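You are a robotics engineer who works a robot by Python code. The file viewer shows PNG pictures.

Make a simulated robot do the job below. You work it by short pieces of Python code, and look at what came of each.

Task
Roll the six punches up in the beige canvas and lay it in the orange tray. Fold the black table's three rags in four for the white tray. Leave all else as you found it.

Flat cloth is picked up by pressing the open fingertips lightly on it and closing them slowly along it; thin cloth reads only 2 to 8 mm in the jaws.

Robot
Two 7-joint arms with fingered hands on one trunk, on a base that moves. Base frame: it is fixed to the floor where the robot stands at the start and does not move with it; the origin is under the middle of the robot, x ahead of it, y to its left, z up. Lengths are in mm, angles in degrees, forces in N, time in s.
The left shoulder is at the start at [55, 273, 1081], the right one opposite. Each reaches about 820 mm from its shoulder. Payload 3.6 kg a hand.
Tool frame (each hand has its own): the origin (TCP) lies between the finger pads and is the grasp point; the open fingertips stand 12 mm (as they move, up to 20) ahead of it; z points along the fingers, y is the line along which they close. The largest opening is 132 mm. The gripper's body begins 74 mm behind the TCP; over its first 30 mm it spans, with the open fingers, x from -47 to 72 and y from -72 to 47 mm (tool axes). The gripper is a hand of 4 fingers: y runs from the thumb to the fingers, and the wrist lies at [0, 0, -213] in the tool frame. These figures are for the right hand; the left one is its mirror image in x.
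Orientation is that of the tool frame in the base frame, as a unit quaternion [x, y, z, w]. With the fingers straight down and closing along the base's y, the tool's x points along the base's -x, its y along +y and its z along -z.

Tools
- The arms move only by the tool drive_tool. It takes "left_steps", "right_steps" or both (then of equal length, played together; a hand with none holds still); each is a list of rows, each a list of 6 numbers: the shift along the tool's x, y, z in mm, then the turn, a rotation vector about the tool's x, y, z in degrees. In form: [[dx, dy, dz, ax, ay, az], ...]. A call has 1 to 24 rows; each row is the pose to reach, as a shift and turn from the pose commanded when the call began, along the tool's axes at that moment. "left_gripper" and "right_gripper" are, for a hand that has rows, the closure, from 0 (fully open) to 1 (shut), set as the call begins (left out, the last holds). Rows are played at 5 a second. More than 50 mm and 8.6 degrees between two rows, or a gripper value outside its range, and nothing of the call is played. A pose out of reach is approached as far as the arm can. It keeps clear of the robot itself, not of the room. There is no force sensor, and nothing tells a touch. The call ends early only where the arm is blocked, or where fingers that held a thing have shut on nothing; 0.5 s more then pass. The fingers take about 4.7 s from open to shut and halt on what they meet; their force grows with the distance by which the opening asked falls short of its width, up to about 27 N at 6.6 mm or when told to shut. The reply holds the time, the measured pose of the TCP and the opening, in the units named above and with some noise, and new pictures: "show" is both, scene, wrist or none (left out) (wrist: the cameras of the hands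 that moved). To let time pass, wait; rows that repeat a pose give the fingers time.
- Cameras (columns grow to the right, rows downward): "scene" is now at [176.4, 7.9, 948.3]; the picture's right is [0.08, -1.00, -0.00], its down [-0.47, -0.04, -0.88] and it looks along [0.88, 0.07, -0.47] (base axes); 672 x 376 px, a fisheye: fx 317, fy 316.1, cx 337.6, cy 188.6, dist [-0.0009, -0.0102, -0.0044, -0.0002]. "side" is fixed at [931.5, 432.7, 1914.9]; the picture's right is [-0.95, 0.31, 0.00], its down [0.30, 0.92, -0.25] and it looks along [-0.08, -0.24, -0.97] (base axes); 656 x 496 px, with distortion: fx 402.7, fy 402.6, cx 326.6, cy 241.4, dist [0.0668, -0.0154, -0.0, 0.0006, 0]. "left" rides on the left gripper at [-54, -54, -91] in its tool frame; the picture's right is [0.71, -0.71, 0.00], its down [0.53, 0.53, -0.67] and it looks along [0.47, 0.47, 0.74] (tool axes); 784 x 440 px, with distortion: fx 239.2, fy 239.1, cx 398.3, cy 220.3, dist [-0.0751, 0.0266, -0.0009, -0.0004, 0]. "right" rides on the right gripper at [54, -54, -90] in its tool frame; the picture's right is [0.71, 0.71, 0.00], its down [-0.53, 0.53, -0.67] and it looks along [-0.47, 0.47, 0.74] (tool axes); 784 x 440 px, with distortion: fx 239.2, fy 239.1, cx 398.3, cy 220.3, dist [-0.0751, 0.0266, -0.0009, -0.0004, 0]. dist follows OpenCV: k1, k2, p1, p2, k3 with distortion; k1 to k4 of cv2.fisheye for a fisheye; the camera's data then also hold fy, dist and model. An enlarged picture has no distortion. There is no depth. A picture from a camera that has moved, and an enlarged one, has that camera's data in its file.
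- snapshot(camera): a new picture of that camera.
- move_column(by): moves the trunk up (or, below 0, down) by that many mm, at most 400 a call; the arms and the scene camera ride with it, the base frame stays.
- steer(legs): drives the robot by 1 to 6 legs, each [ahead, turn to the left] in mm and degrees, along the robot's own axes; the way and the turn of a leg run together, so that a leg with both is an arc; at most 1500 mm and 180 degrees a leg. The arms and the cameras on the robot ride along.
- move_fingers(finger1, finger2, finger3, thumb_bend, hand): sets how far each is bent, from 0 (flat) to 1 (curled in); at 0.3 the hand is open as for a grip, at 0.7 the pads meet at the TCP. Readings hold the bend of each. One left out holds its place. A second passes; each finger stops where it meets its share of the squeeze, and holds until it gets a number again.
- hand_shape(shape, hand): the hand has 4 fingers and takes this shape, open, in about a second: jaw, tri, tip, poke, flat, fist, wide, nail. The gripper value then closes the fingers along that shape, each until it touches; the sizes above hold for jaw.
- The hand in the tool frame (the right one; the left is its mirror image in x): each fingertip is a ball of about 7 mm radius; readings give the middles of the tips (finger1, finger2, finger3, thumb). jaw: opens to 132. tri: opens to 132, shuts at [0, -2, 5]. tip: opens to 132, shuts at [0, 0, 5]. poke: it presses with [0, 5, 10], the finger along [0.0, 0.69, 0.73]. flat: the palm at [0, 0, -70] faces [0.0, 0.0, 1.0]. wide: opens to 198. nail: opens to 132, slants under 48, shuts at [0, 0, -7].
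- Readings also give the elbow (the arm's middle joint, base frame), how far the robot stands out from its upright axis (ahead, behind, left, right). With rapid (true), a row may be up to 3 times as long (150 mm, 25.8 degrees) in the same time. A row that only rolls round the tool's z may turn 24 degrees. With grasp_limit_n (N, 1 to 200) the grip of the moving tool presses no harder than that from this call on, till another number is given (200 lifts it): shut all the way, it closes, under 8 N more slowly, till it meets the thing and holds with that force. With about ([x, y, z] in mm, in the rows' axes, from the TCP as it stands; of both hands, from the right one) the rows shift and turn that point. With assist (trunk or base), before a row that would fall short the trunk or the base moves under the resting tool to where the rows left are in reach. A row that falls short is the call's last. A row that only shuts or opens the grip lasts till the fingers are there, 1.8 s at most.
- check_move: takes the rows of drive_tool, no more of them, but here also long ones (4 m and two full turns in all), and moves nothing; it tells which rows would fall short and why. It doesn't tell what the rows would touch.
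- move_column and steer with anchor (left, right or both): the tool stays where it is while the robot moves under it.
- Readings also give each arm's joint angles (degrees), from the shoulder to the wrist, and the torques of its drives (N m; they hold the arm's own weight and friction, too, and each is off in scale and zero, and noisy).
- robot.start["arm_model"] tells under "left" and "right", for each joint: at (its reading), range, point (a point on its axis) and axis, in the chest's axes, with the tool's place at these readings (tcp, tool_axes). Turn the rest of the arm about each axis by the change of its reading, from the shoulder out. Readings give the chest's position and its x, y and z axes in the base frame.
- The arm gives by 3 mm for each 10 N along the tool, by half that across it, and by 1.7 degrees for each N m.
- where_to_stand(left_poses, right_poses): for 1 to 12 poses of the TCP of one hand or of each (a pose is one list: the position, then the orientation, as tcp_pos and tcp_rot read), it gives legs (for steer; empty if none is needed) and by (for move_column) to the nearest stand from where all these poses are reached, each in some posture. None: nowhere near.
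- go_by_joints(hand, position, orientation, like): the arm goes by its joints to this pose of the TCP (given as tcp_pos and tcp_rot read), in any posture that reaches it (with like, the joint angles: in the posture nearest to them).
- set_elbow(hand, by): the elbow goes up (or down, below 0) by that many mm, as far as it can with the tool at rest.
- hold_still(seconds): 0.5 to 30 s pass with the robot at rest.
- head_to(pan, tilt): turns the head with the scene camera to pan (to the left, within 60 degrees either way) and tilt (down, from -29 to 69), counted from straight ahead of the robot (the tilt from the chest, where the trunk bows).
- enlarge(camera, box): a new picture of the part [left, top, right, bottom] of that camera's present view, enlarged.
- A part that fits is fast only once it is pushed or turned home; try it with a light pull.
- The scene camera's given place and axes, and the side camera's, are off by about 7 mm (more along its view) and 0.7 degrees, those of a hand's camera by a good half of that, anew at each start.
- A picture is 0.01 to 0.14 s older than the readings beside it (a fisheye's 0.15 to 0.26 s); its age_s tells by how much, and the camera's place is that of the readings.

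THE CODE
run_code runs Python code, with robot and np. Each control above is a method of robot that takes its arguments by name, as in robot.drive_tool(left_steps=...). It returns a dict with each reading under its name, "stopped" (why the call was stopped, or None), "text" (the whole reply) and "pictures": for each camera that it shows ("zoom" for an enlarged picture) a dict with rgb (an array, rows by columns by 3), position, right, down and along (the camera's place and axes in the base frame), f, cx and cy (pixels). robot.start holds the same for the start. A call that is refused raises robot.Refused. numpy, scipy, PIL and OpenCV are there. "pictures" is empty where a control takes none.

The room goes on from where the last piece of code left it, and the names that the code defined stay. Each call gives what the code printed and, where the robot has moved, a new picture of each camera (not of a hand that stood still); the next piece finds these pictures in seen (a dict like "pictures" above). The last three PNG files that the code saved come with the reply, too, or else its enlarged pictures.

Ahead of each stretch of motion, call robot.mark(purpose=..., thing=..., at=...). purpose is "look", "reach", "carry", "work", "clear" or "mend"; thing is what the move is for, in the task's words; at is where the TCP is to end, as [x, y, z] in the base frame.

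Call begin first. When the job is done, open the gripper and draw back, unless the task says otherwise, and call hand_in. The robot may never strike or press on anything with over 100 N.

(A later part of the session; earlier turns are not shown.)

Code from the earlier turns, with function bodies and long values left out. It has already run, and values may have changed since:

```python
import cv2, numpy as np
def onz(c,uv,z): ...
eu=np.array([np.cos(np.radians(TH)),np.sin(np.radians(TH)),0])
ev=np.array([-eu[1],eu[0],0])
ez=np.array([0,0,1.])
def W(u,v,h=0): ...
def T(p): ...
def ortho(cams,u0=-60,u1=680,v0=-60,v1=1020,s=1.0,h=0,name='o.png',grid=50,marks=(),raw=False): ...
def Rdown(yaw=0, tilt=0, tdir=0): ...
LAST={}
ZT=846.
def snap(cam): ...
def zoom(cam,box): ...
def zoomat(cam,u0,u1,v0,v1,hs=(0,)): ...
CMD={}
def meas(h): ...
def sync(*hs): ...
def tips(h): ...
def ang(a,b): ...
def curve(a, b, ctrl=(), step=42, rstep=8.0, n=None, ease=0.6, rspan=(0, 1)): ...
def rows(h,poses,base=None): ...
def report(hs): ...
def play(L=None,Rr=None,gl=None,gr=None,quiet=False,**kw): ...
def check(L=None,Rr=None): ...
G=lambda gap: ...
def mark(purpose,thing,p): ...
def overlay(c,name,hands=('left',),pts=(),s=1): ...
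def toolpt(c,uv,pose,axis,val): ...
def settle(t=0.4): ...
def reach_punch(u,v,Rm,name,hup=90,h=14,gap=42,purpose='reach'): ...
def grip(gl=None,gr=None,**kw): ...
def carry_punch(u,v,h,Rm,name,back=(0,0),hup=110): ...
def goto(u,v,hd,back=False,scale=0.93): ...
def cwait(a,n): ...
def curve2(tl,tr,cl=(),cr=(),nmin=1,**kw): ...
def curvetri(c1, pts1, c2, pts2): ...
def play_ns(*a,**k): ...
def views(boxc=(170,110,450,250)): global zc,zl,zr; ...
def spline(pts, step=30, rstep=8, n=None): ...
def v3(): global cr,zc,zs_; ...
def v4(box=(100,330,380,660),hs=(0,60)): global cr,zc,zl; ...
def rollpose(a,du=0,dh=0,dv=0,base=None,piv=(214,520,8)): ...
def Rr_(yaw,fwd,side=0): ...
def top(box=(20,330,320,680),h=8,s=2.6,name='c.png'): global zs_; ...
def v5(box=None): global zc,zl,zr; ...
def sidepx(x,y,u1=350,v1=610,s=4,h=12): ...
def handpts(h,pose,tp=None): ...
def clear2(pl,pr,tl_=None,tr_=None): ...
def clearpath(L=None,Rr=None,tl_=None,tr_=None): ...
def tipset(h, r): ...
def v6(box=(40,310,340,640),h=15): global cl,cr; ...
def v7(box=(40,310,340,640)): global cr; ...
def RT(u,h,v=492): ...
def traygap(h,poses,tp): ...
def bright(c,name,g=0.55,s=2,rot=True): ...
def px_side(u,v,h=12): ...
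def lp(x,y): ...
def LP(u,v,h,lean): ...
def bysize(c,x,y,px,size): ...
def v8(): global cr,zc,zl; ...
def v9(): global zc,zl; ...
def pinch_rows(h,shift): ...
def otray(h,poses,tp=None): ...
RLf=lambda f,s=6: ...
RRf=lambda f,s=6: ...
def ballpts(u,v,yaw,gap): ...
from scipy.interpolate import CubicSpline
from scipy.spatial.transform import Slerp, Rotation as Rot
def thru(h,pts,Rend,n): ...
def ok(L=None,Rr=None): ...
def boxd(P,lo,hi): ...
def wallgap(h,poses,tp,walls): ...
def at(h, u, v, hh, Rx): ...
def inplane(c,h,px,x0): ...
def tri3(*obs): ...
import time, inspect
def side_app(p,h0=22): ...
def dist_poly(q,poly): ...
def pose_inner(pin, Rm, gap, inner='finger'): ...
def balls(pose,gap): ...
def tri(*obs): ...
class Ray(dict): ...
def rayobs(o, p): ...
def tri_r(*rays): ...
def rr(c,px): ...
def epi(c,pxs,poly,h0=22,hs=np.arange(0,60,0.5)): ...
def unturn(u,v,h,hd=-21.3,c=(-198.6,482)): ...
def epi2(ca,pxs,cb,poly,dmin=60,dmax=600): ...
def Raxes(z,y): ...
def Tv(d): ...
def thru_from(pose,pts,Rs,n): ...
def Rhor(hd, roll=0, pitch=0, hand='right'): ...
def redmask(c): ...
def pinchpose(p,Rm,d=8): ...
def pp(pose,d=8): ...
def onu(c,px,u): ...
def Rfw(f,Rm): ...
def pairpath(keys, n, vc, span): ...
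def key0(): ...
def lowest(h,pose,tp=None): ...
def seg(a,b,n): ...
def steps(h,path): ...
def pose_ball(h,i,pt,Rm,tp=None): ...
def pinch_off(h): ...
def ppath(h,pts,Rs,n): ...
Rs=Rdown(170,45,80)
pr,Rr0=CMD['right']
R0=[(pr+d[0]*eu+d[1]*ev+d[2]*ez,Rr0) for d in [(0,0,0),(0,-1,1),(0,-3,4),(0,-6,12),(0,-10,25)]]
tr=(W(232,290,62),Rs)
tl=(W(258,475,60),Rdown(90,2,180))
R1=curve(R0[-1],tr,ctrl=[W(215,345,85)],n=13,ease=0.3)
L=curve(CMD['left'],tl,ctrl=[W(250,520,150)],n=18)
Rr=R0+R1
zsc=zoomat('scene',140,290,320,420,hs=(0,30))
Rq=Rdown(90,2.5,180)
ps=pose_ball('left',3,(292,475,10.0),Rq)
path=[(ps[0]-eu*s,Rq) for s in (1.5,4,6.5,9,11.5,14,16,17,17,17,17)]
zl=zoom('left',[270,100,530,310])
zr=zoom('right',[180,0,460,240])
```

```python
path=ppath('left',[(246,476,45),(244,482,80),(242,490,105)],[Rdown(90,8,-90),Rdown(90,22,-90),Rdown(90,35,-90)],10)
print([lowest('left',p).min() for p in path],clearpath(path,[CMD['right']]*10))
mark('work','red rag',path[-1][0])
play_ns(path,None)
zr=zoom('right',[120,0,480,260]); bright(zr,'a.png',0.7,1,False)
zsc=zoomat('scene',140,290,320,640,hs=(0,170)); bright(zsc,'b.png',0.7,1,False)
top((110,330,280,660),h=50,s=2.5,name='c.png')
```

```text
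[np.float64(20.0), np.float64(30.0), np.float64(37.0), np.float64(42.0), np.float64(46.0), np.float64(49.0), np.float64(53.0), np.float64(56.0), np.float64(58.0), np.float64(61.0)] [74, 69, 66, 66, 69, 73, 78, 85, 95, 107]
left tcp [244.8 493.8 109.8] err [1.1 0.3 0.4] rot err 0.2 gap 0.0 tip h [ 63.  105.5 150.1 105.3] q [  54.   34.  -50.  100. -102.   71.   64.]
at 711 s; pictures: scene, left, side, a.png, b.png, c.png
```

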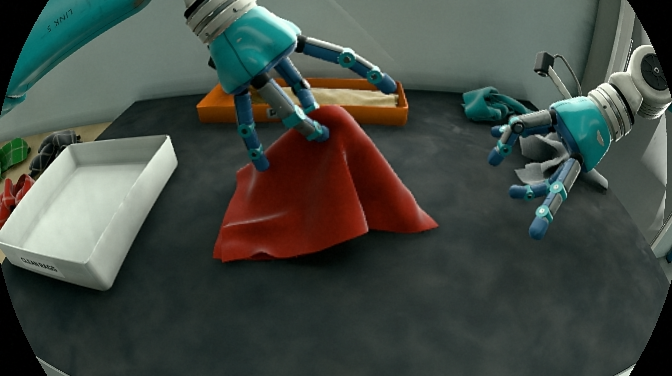

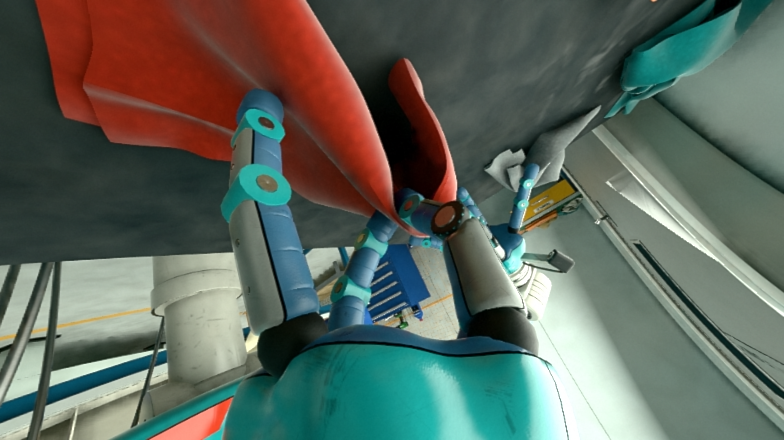

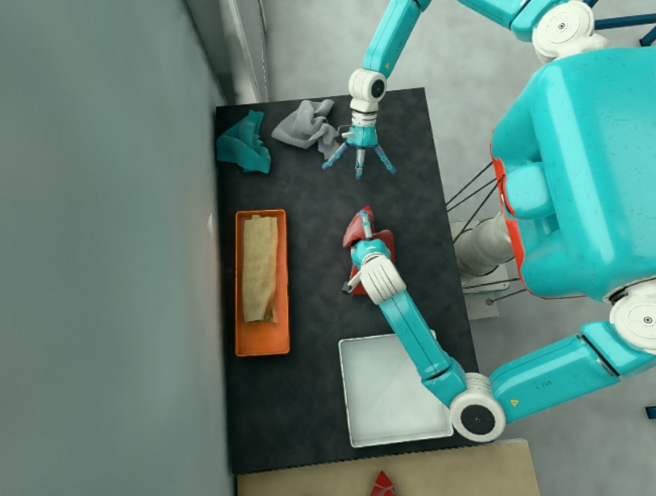

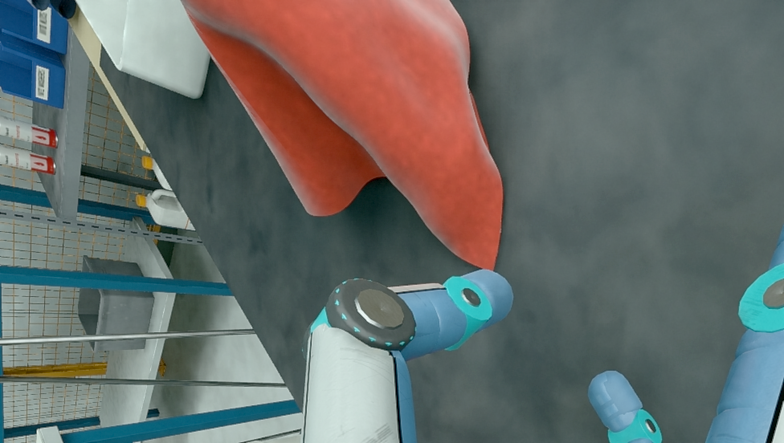

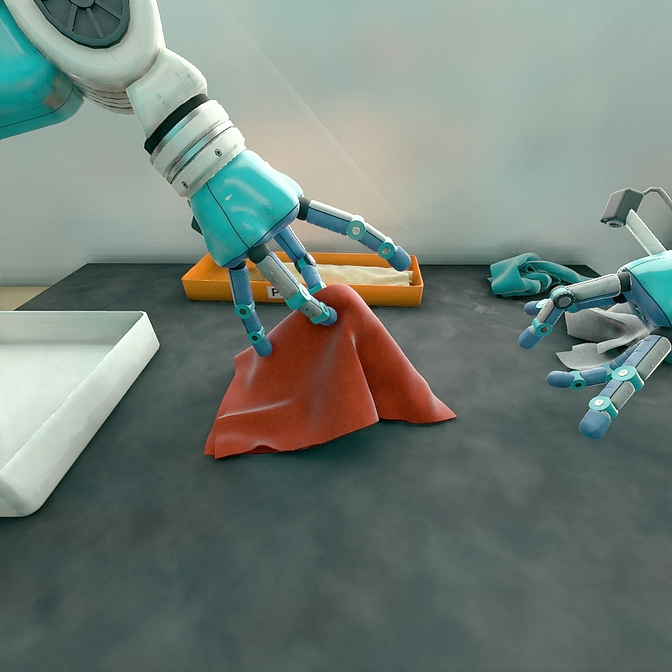

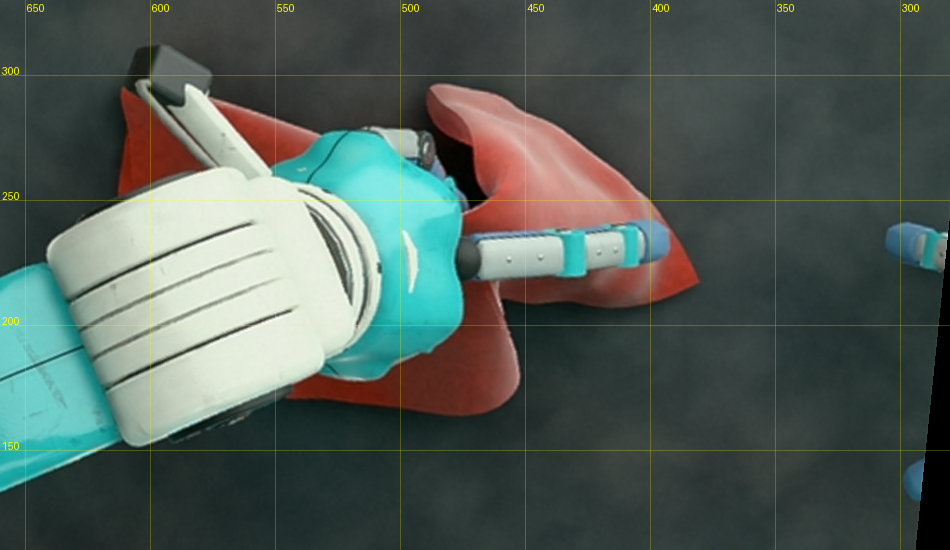

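```python
zsc=zoomat('scene',150,240,370,620,hs=(0,50)); bright(zsc,'b.png',0.7,1,False)
zs=zoomat('side',140,310,360,630); ortho(zs,140,310,360,630,3.6,20,'c.png',grid=20)
zr=zoom('right',[170,40,380,180]); bright(zr,'a.png',0.7,1,False)
print(T(zsc['position']),T(zr['position']))
```

```text
[-23.9 473.8 250. ] [282.8 254.7 169.1]
at 711 s; pictures: b.png, c.png, a.png
```

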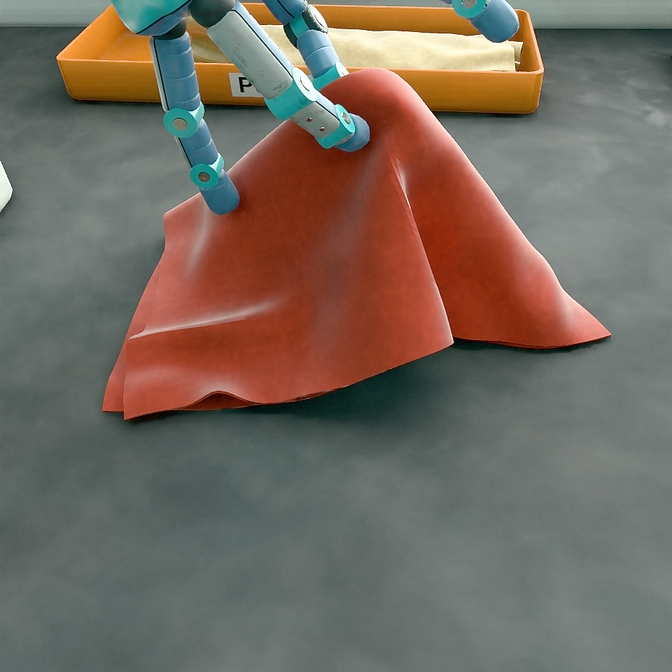

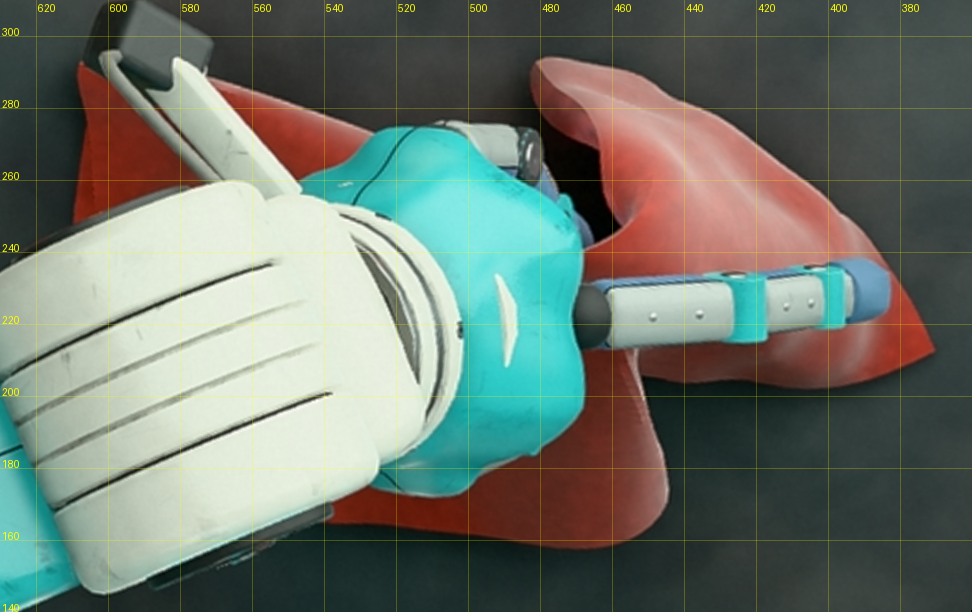

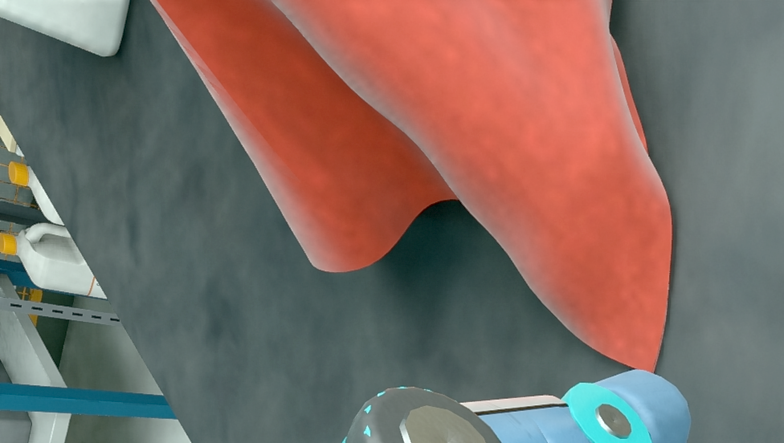

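```python
Cs=T(zs['position'])
hem=[(164,540),(163,520),(160,495),(157.5,470),(159,458),(164,449),(172,444.5),(185,446),(200,450),(212,453)]
epi(zsc,[(270,404),(310,396),(350,385),(400,367),(430,352),(452,343)],hem,h0=20)
print('right cam'); epi(zr,[(312,264),(335,272),(365,268),(390,250),(415,218),(445,200)],hem,h0=20)
for px in [(125,419),(103,411),(165,410),(215,394),(255,403),(610,335),(545,349),(480,341)]: print(px,T(onz(zsc,px,ZT+3)))
```

```text
(270, 404) 0.2 [160.8 526.6   8. ]
(310, 396) 0.1 [160.6 508.6  14. ]
(350, 385) 0.1 [159.9 490.9  22.5]
(400, 367) 0.1 [160.6 469.8  33.5]
(430, 352) 0.0 [165.4 457.3  37.5]
(452, 343) 0.6 [185.1 445.8  21.5]
right cam
(312, 264) 0.1 [167.1 460.7  47.5]
(335, 272) 0.0 [161.1 469.8  35. ]
(365, 268) 0.0 [158.5 481.7  19. ]
(390, 250) 0.1 [183.7 449.7  35.5]
(415, 218) 0.1 [194.9 451.2  31.5]
(445, 200) 0.0 [202.9 451.8  25. ]
(125, 419) [156.1 590.4   3. ]
(103, 411) [160.2 601.4   3. ]
(165, 410) [161. 574.   3.]
(215, 394) [170.  553.6   3. ]
(255, 403) [165.1 534.5   3. ]
(610, 335) [208.  364.7   3. ]
(545, 349) [198.5 398.6   3. ]
(480, 341) [203.5 429.7   3. ]
at 711 s; pictures: none, as the robot has not moved
```

```python
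for hd,ln,g in [(30,65,44),(40,65,44),(40,70,40),(50,65,44)]:
    Rm=Rdown(90+hd,ln,hd); tp=tipset('right',[95,g/2+7,95,g/2+7])
    d=np.array([np.cos(np.radians(hd)),np.sin(np.radians(hd)),0])
    b=np.array([186,470,33.])
    p1=pose_ball('right',1,b,Rm,tp); p0=pose_ball('right',1,b-50*d+[0,0,-8],Rm,tp)
    path=curve(CMD['right'],p0,ctrl=[W(130,340,90)])+seg(p0,p1,3)
    P,r=handpts('right',p0,tp); Q=np.array([T(p) for p in P])
    print(hd,ln,np.round(balls(p1,g),0).tolist(),clearpath([CMD['left']]*len(path),path,None,tp),np.round((Q[:,2]-r).min()),ok(None,path)[:200].split('\n')[0])
```

```text
30 65 [[186.0, 470.0, 33.0], [207.0, 482.0, 86.0]] [102, 96, 92, 88, 85, 84, 70, 57, 42, 28, 13] 9.0 every row is in reach
40 65 [[186.0, 470.0, 33.0], [204.0, 485.0, 86.0]] [101, 96, 91, 87, 84, 74, 59, 43, 28, 12] 9.0 every row is in reach
40 70 [[186.0, 470.0, 33.0], [200.0, 482.0, 84.0]] [102, 97, 94, 90, 88, 79, 66, 50, 35, 19] 4.0 every row is in reach
50 65 [[186.0, 470.0, 33.0], [201.0, 488.0, 86.0]] [99, 92, 86, 80, 60, 44, 28, 12] 9.0 every row is in reach
at 711 s; pictures: scene, side
```

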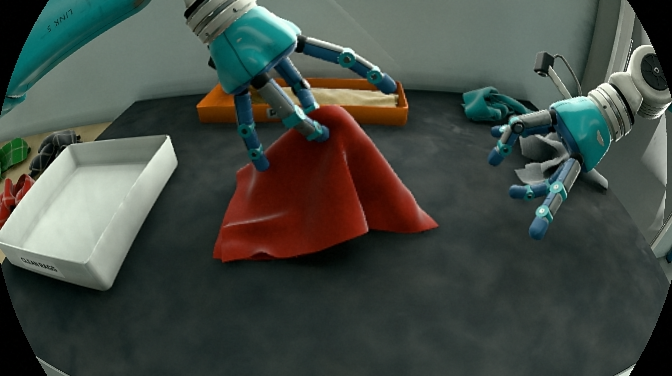

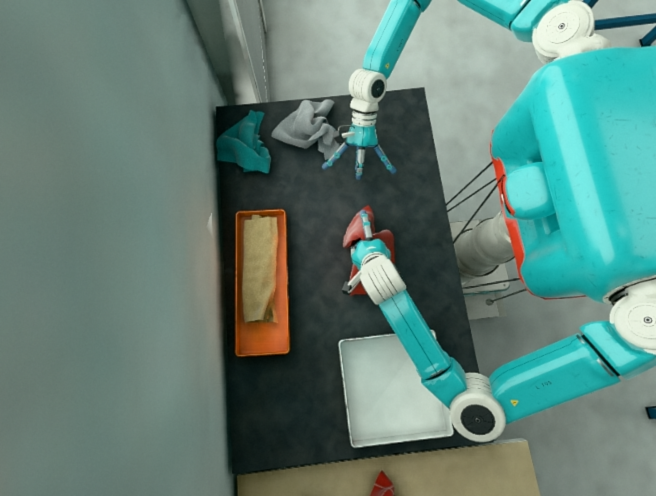

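```python
hd=30; g=42; tp=tipset('right',[95,g/2+7,95,g/2+7]); d=np.array([np.cos(np.radians(hd)),np.sin(np.radians(hd)),0])
Ra=Rdown(90+hd,62,hd); Rb=Rdown(90+hd,68,hd)
p0=pose_ball('right',1,(141,444,23),Ra,tp); p1=pose_ball('right',1,(172,462,23),Ra,tp); p2=pose_ball('right',1,(186,470,33),Rb,tp)
path=curve(CMD['right'],p0,ctrl=[W(130,350,85)],step=25)+seg(p0,p1,3)+seg(p1,p2,2)
def lowpt(h,pose,tp):
    P,r=handpts(h,pose,tp); return round(float((np.array([T(p) for p in P])[:,2]-r).min()))
print([lowpt('right',p,tp) for p in path],clearpath([CMD['left']]*len(path),path,None,tp),steps('right',path),ok(None,path)[:30])
mark('reach','red rag',p2[0])
play(None,path,gr=G(g))
print(T(tips('right')))
zr=zoom('right',[270,100,530,310]); bright(zr,'a.png',0.7,1,False)
zsc=zoomat('scene',150,240,400,560,hs=(0,100)); bright(zsc,'b.png',0.7,1,False)
zl=zoom('left',[330,40,520,260]); bright(zl,'c.png',0.45,1,False)
```

```text
[33, 36, 38, 37, 34, 29, 22, 15, 8, 8, 8, 8, 11, 14] [101, 95, 90, 87, 85, 84, 83, 70, 58, 48, 37, 28, 23, 17] (np.float64(24.0), np.float64(6.5)) every row is in reach
right fi
right tcp [190.3 473.   61.9] err [0.1 0.6 0.7] rot err 0.2 gap 42.8 tip h [63.1 34.3 65.  85.3] q [  59.   28. -101.  120.  -22.  -79.  -80.]
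[[231.8 393.4  63.1]
 [185.5 469.9  34.3]
 [139.  550.   65. ]
 [203.2 480.8  85.3]]
at 716 s; pictures: scene, right, side, a.png, b.png, c.png
```

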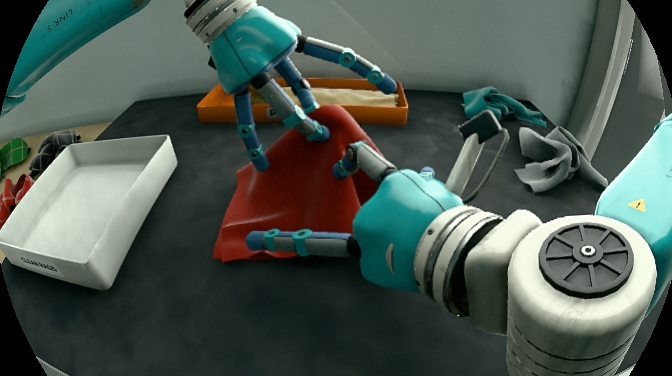

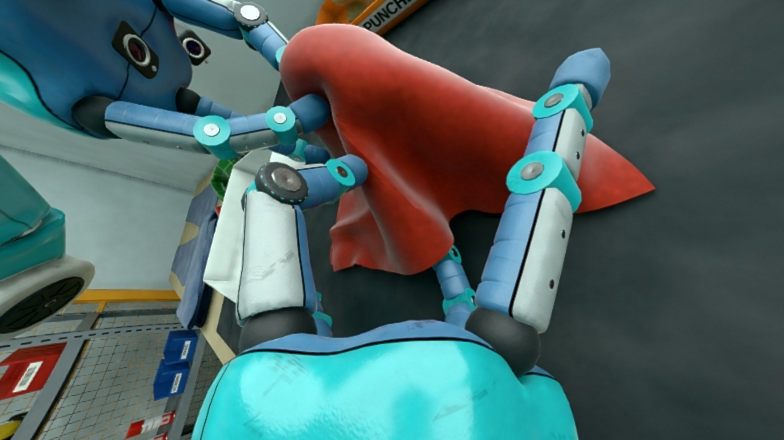

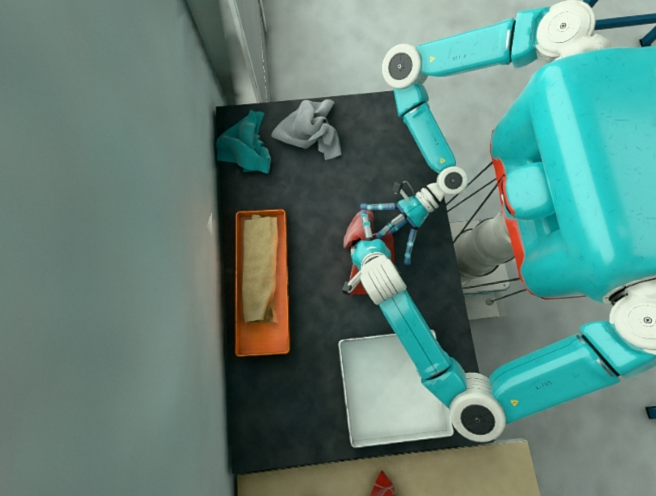

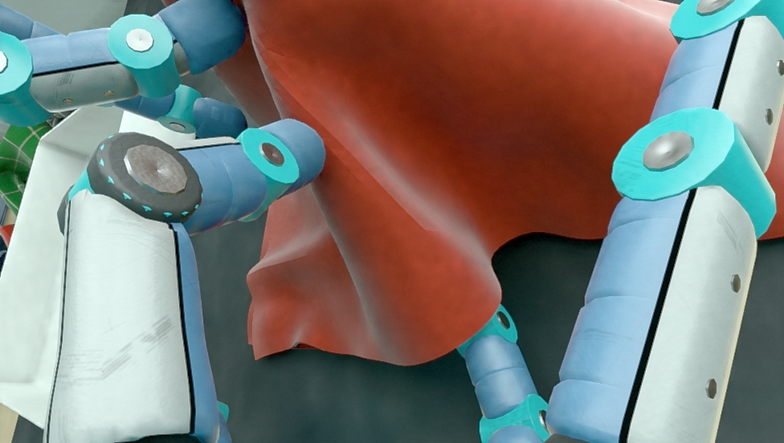

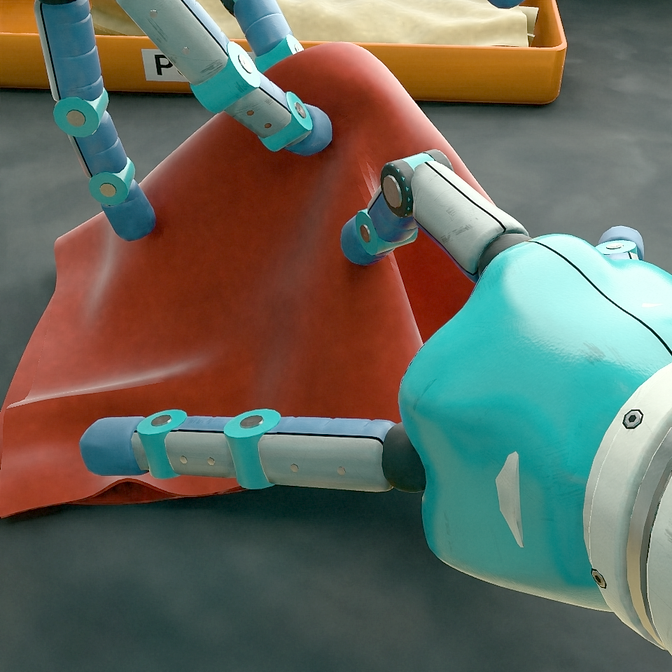

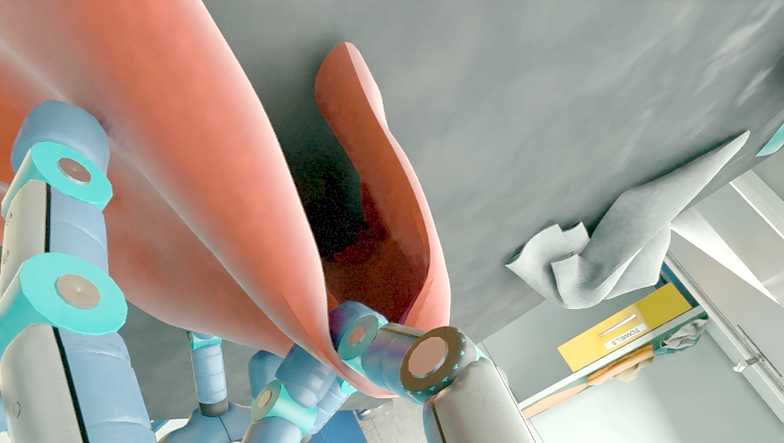

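```python
p0,Rm=CMD['right']; tpc=tipset('right',[85,8,85,8])
p3=pose_ball('right',1,(194,474.5,43),Rm,tpc)
z=Rm.apply([0,0,1]); d=p3[0]-p0; dz=z*(d@z); dl=d-dz
path=[(p0+dz*min(1,(i+1)/2)+dl*min(1,(i+1)/7),Rm) for i in range(10)]
play_ns(None,path,gr=1)
print(T(tips('right')),LAST['right_fingertips'])
zr=zoom('right',[270,100,530,310]); bright(zr,'a.png',0.7,1,False)
zsc=zoomat('scene',150,240,400,560,hs=(0,100)); bright(zsc,'b.png',0.7,1,False)
```

```text
right tcp [192.3 473.7  52.7] err [0.  0.2 0.3] rot err 0.2 gap 0.0 tip h [54.  50.6 54.  55.3] q [  58.   27. -101.  119.  -22.  -78.  -79.]
[[233.8 394.1  54. ]
 [198.9 477.7  50.6]
 [146.  549.3  54. ]
 [199.8 478.3  55.3]] [[89.7, 0.0, -4.0], [-0.2, -0.9, 7.9], [-88.6, 0.0, -2.8], [-0.2, -5.7, 7.1]]
at 719 s; pictures: scene, right, side, a.png, b.png
```

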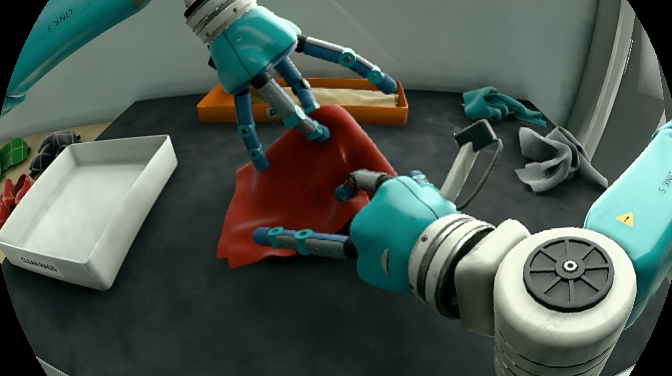

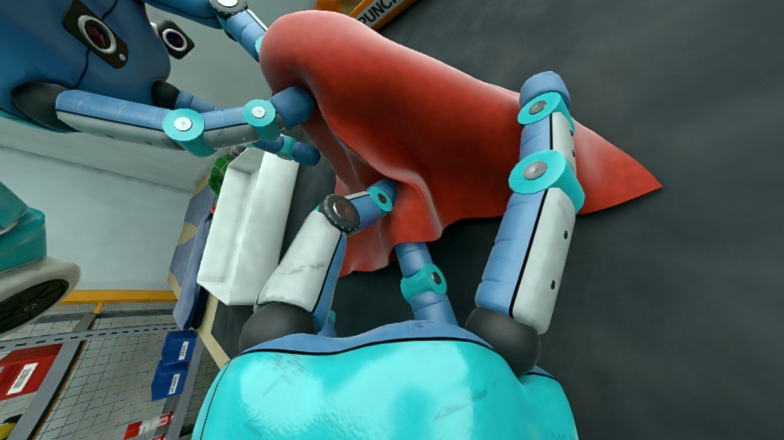

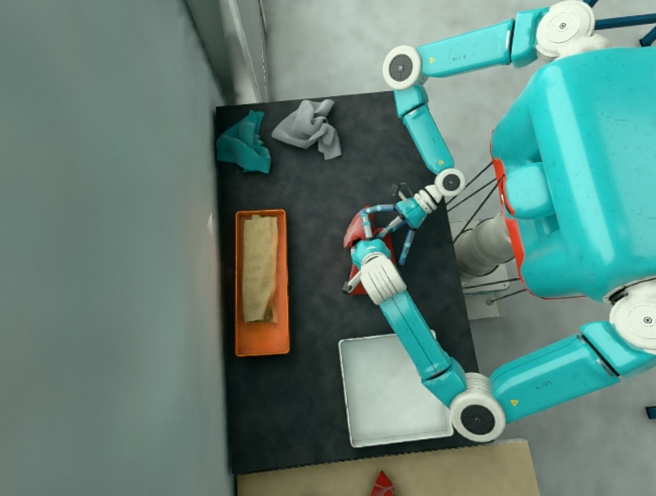

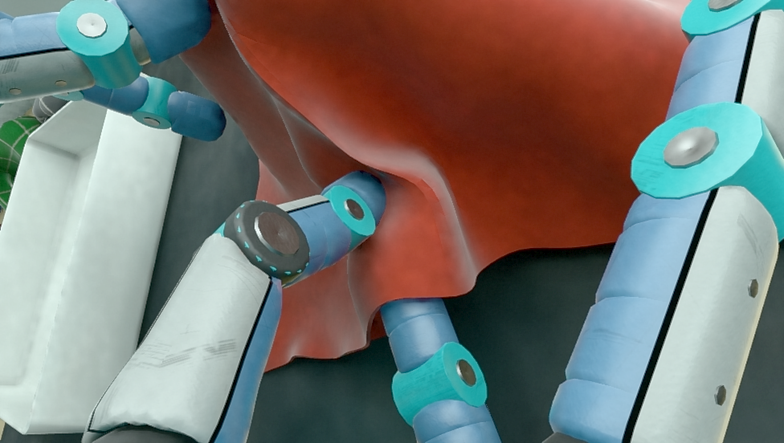

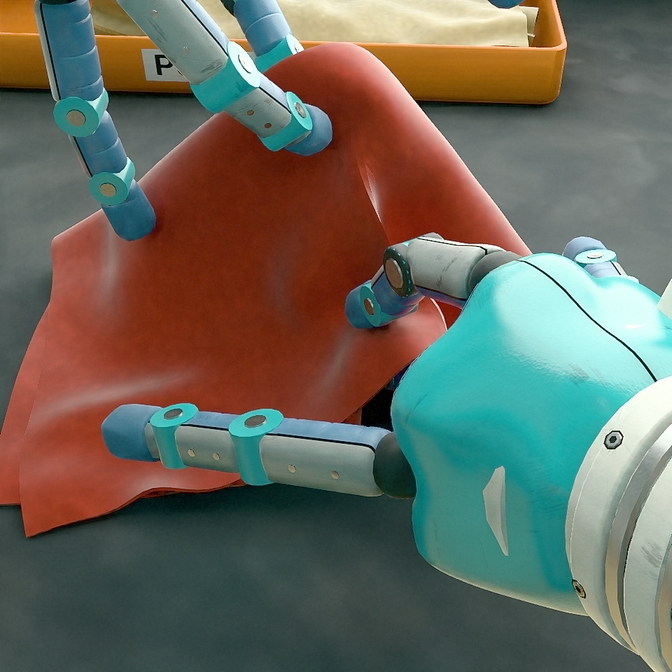

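```python
def pinchpt(h,pose=None):
    p,Rm=CMD[h] if pose is None else pose; return T(p+Rm.apply(pinch_off(h)))
def linepath(mids,dirs,spans,RLs,RRs,n):
    a,b=pinchpt('left'),pinchpt('right'); s0=np.linalg.norm(a-b)
    M=np.array([(a+b)/2]+list(mids),float); D=np.array([(a-b)/s0]+[np.array(d)/np.linalg.norm(d) for d in dirs]); S=np.array([s0]+list(spans))
    d=np.r_[0,np.cumsum(np.linalg.norm(np.diff(M,axis=0),axis=1)+10)]; t=d/d[-1]
    cm=CubicSpline(t,M,bc_type='natural'); cd=CubicSpline(t,D,bc_type='natural')
    sl=Slerp(t,Rot.concatenate([CMD['left'][1]]+list(RLs))); sr=Slerp(t,Rot.concatenate([CMD['right'][1]]+list(RRs)))
    L=[];Rr=[];ol,orr=pinch_off('left'),pinch_off('right')
    for x in np.linspace(0,1,n+1)[1:]:
        x=min(1,0.6*x+0.4*(3*x*x-2*x**3)); m=cm(x); e=cd(x); e=e/np.linalg.norm(e)*np.interp(x,t,S)/2
        L.append((W(*(m+e))-sl(x).apply(ol),sl(x))); Rr.append((W(*(m-e))-sr(x).apply(orr),sr(x)))
    return L,Rr
print(pinchpt('left'),pinchpt('right'))
RLc=Rdown(180,48,-90); RRc=Rdown(180,48,90)
L,Rr=linepath([(222,495,135),(225,520,195)],[(0.62,0.68,0.4),(0,1,0)],[71,73],[Rdown(135,42,-112),RLc],[Rdown(148,60,55),RRc],20)
print(clearpath(L,Rr),steps('left',L),steps('right',Rr)); print(ok(L,Rr)[:400])
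```

```text
[242. 490. 105.] [199.3 477.8  52.7]
[22, 24, 26, 28, 30, 32, 34, 36, 38, 39, 39, 40, 40, 40, 40, 39, 39, 39, 38, 38] (np.float64(7.2), np.float64(6.5)) (np.float64(8.9), np.float64(4.0))
every row is in reach
left fingertips at the last pose, as now bent (base frame): [[680.0, 324.0, 1041.0], [753.0, 302.0, 1046.0], [829.0, 293.0, 1041.0], [755.0, 310.0, 1036.0]]
right fingertips at the last pose, as now bent (base frame): [[815.0, 213.0, 1042.0], [739.0, 233.0, 1038.0], [654.0, 245.0, 1044.0], [739.0, 236.0, 1044.0]]
at 719 s; pictures: scene, side
```

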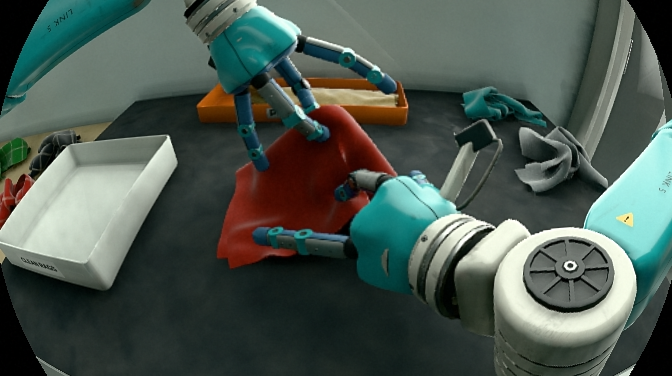

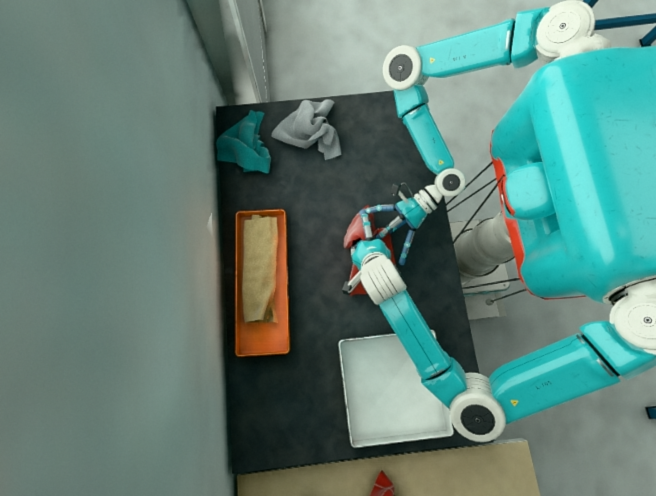

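```python
mark('work','red rag',L[-1][0])
play_ns(L,Rr)
time.sleep(1.0)
zsc=zoomat('scene',180,260,420,620,hs=(30,240)); bright(zsc,'b.png',0.7,1,False)
zr=snap('right'); bright(zr,'a.png',0.7,2,False)
zl=snap('left'); bright(zl,'c.png',0.6,2,False)
```

```text
left tcp [224.9 561.3 197.8] err [ 0.2 -0.5  0.3] rot err 0.2 gap 0.0 tip h [194.9 200.1 195.2 191. ] q [ 46.  47. -36. 112. -85.  69. 148.]
right tcp [225.1 475.3 198.5] err [-0.1 -0.4  0.9] rot err 0.3 gap 0.0 tip h [196.3 191.9 198.  198. ] q [ 113.   43. -120.  108.    8.   14.  -91.]
at 725 s; pictures: scene, right, left, side, b.png, a.png, c.png
```

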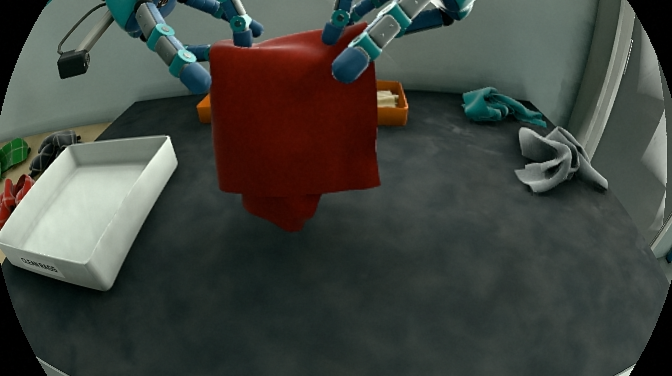

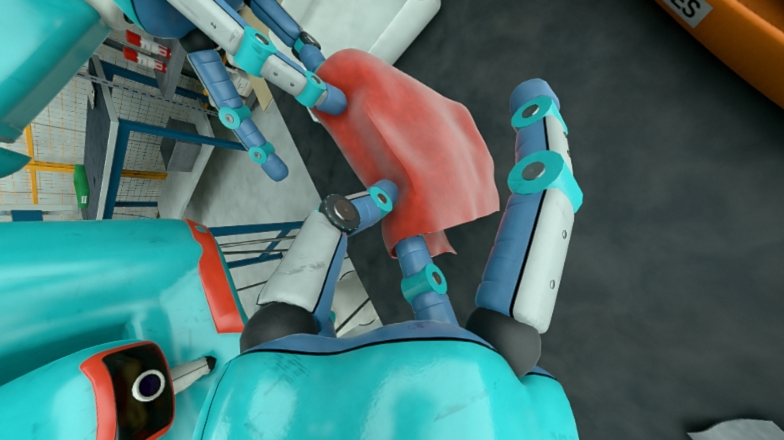

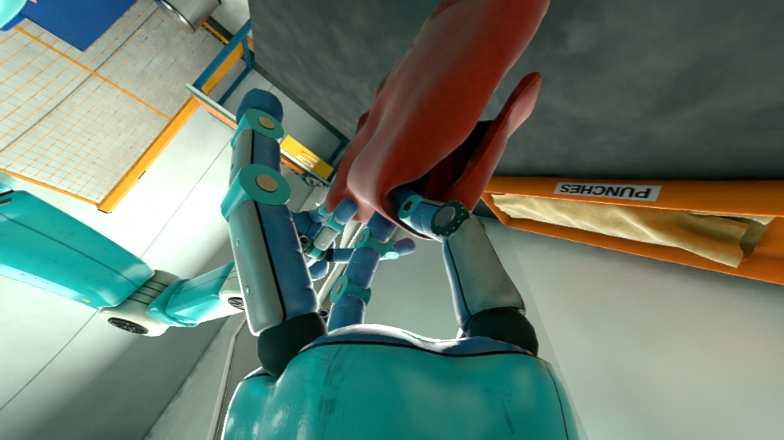

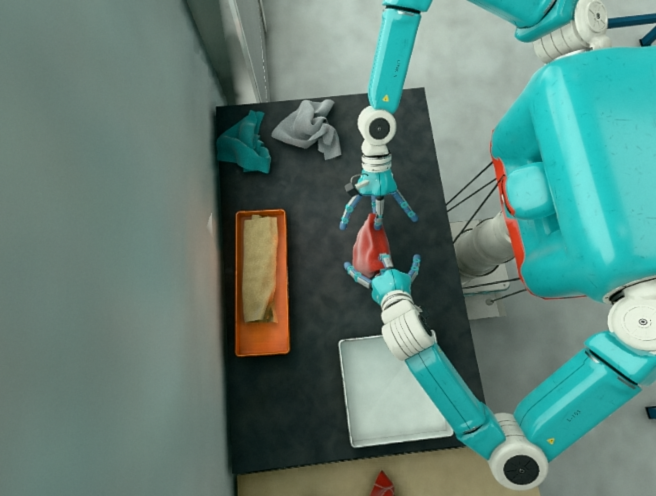

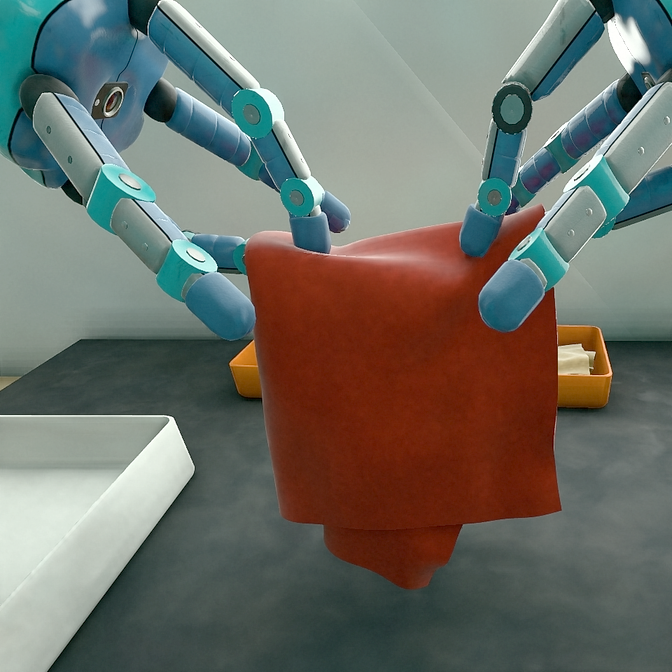

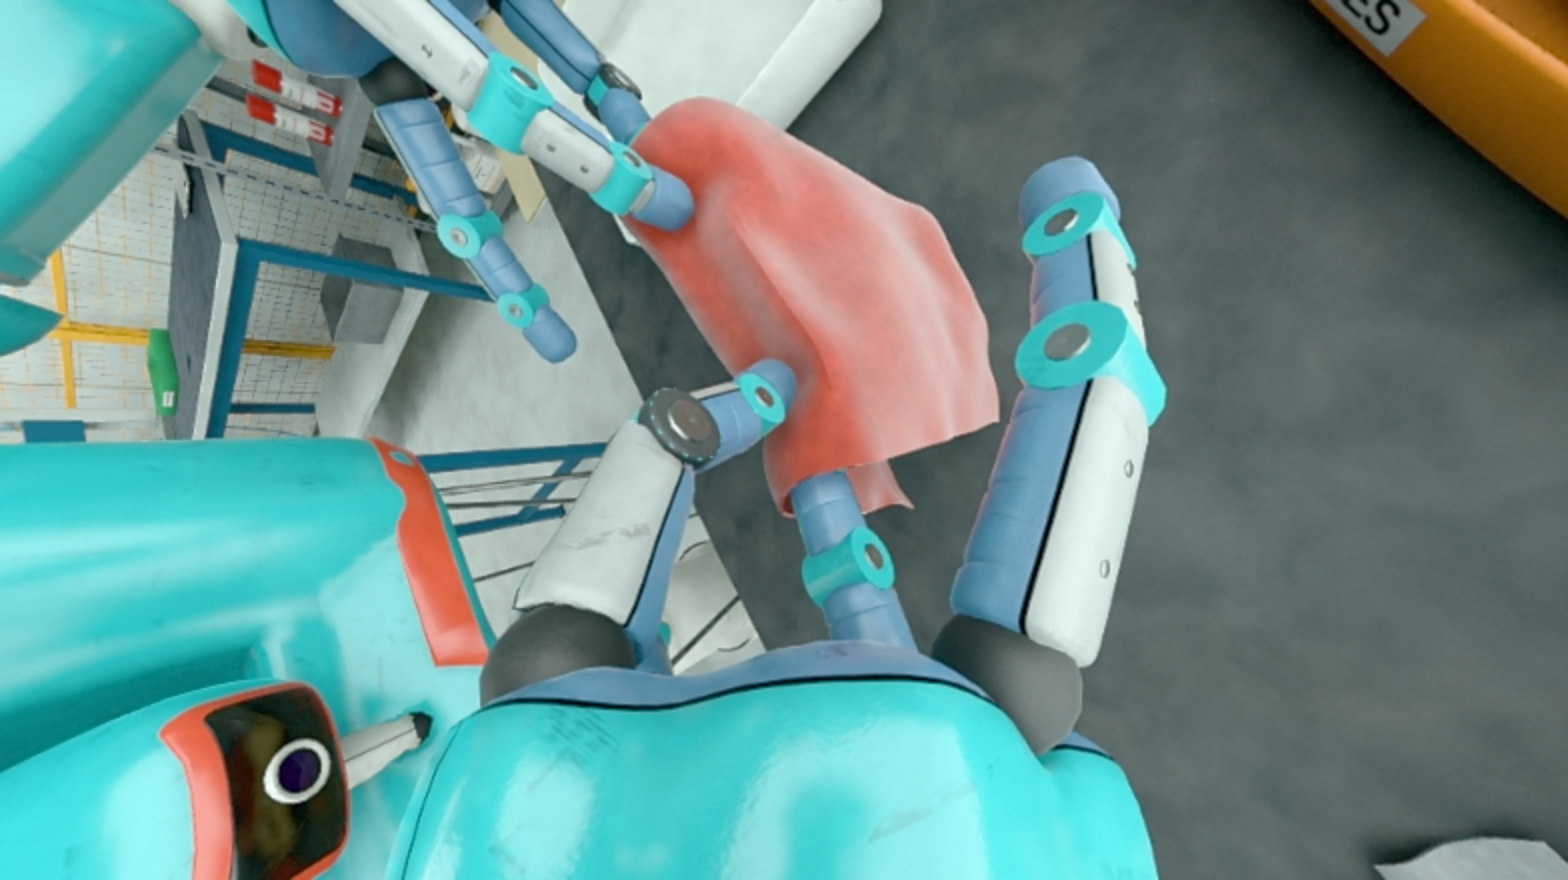

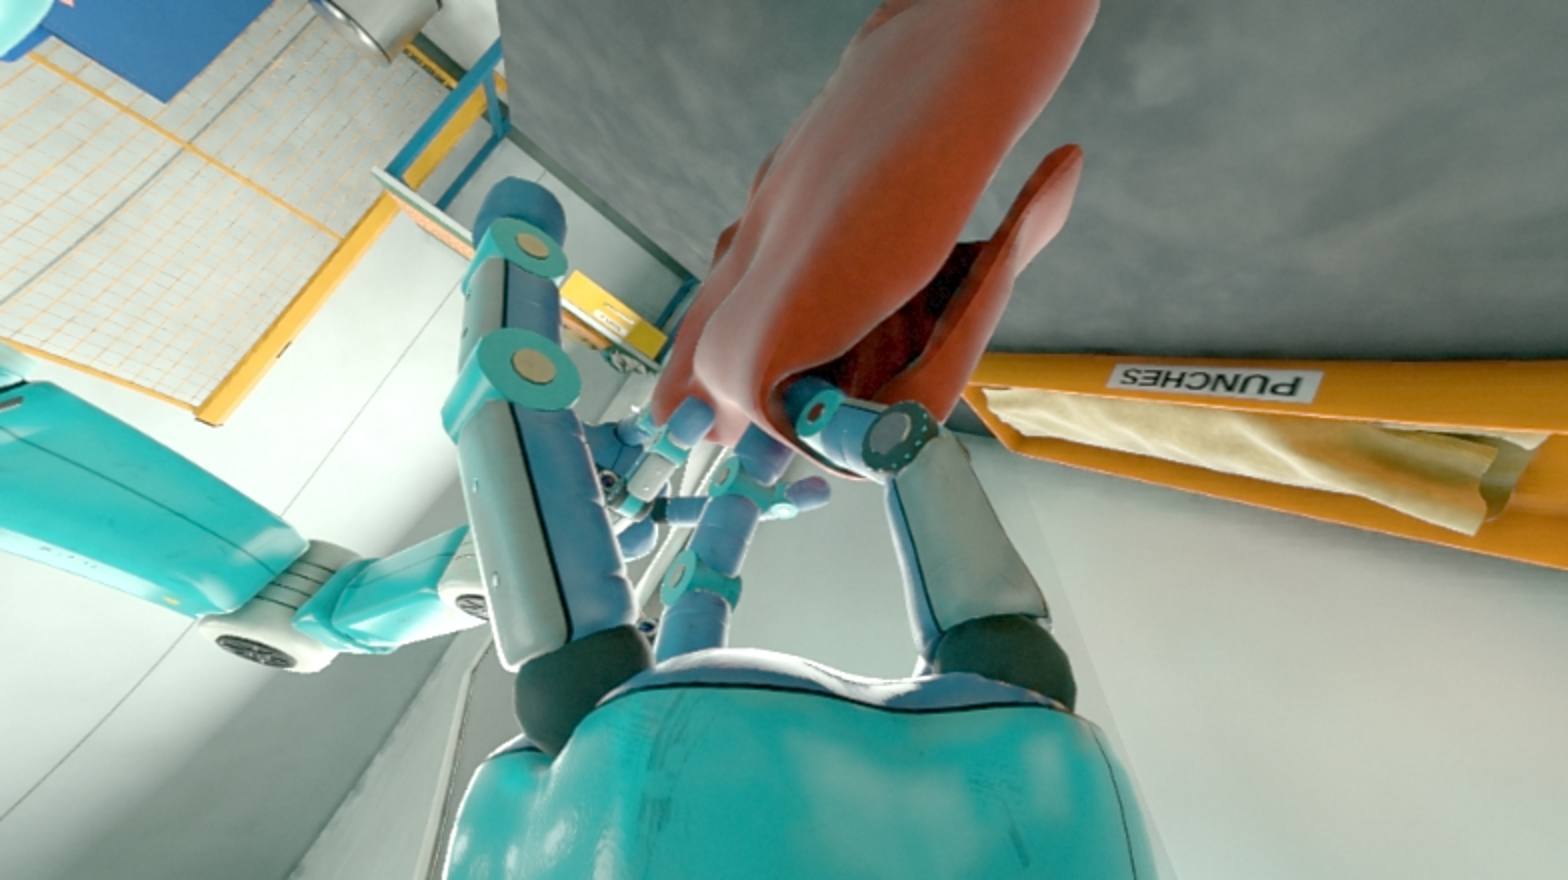

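```python
# stage 1: tip the line (right up, left down) so that the left can let go gently
L1,R1=linepath([(232,512,222)],[(0,0.62,-0.78)],[72],[Rdown(180,70,-90)],[Rdown(172,25,90)],7)
print(clearpath(L1,R1),steps('left',L1),steps('right',R1))
tl=(W(205,615,215),Rhor(-55,0,8,'left')); tr=(W(320,450,335),Rdown(35,12,35))
print(ang(L1[-1][1],tl[1]),ang(R1[-1][1],tr[1]))
for yl in (1,):
    a=L1[-1]; L2=[(a[0]+d*ev,a[1]) for d in (0,1,4,12,26)]
    L2+=curve(L2[-1],tl,ctrl=[W(220,640,200)],n=19,ease=0.3)
    R2=[R1[-1]]*2+curve(R1[-1],tr,ctrl=[W(260,460,310)],n=22,ease=0.4,rspan=(0.1,1))
    print(clearpath(L2,R2),max(ang(x[1],y[1]) for x,y in zip(R2,R2[1:])),max(ang(x[1],y[1]) for x,y in zip(L2,L2[1:])))
    print(ok([L1[3],L1[-1]]+L2[2:],[R1[3],R1[-1]]+R2[2:])[:400])
```

```text
[38, 38, 37, 36, 34, 33, 31] (np.float64(4.8), np.float64(3.8)) (np.float64(10.8), np.float64(4.2))
87.53950515868394 135.59854559629127
[31, 32, 47, 58, 75, 78, 73, 70, 69, 72, 79, 89, 96, 91, 90, 92, 99, 110, 123, 137, 137, 137, 137, 140] 6.718156168844205 4.855006770273057
every row is in reach
left fingertips at the last pose, as now bent (base frame): [[744.0, 373.0, 986.0], [742.0, 360.0, 1061.0], [752.0, 354.0, 1136.0], [753.0, 363.0, 1061.0]]
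right fingertips at the last pose, as now bent (base frame): [[758.0, 154.0, 1162.0], [826.0, 184.0, 1174.0], [901.0, 215.0, 1199.0], [828.0, 178.0, 1175.0]]
at 725 s; pictures: scene, side
```

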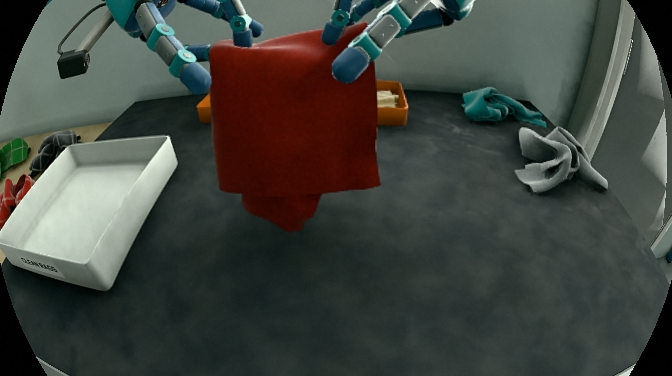

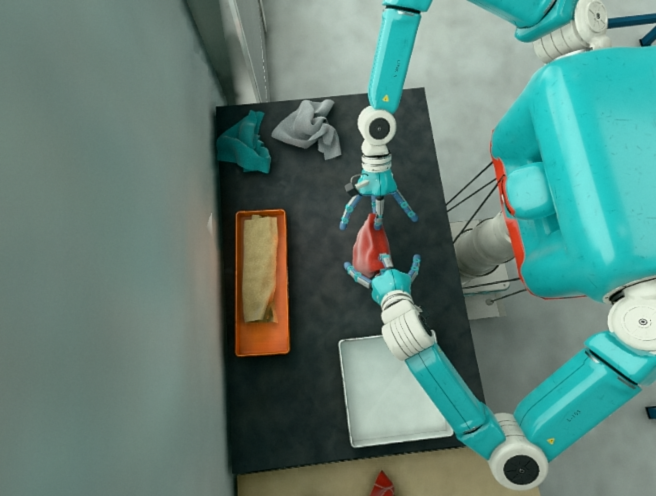

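```python
mark('mend','red rag',tr[0])
play_ns(L1,R1,quiet=True)
play_ns(L2,R2,gl=G(70))
time.sleep(2.0)
zsc=zoomat('scene',260,380,360,560,hs=(0,370)); bright(zsc,'b.png',0.7,1,False)
zr=snap('right'); bright(zr,'a.png',0.7,2,False)
zl=snap('left'); bright(zl,'c.png',0.6,2,False)
```

```text
left tcp [205.  615.  216.1] err [-0.  -0.   1.1] rot err 0.1 gap 70.4 tip h [121.7 215.3 312.2 215.4] q [   6.   49.  -19.  134. -113.   29.   76.]
right tcp [319.9 450.1 335.5] err [-0.1  0.1  0.5] rot err 0.1 gap 0.0 tip h [316.4 327.7 353.6 329.3] q [ 138.   24. -129.   73.  -25.   58.   98.]
at 735 s; pictures: scene, right, left, side, b.png, a.png, c.png
```

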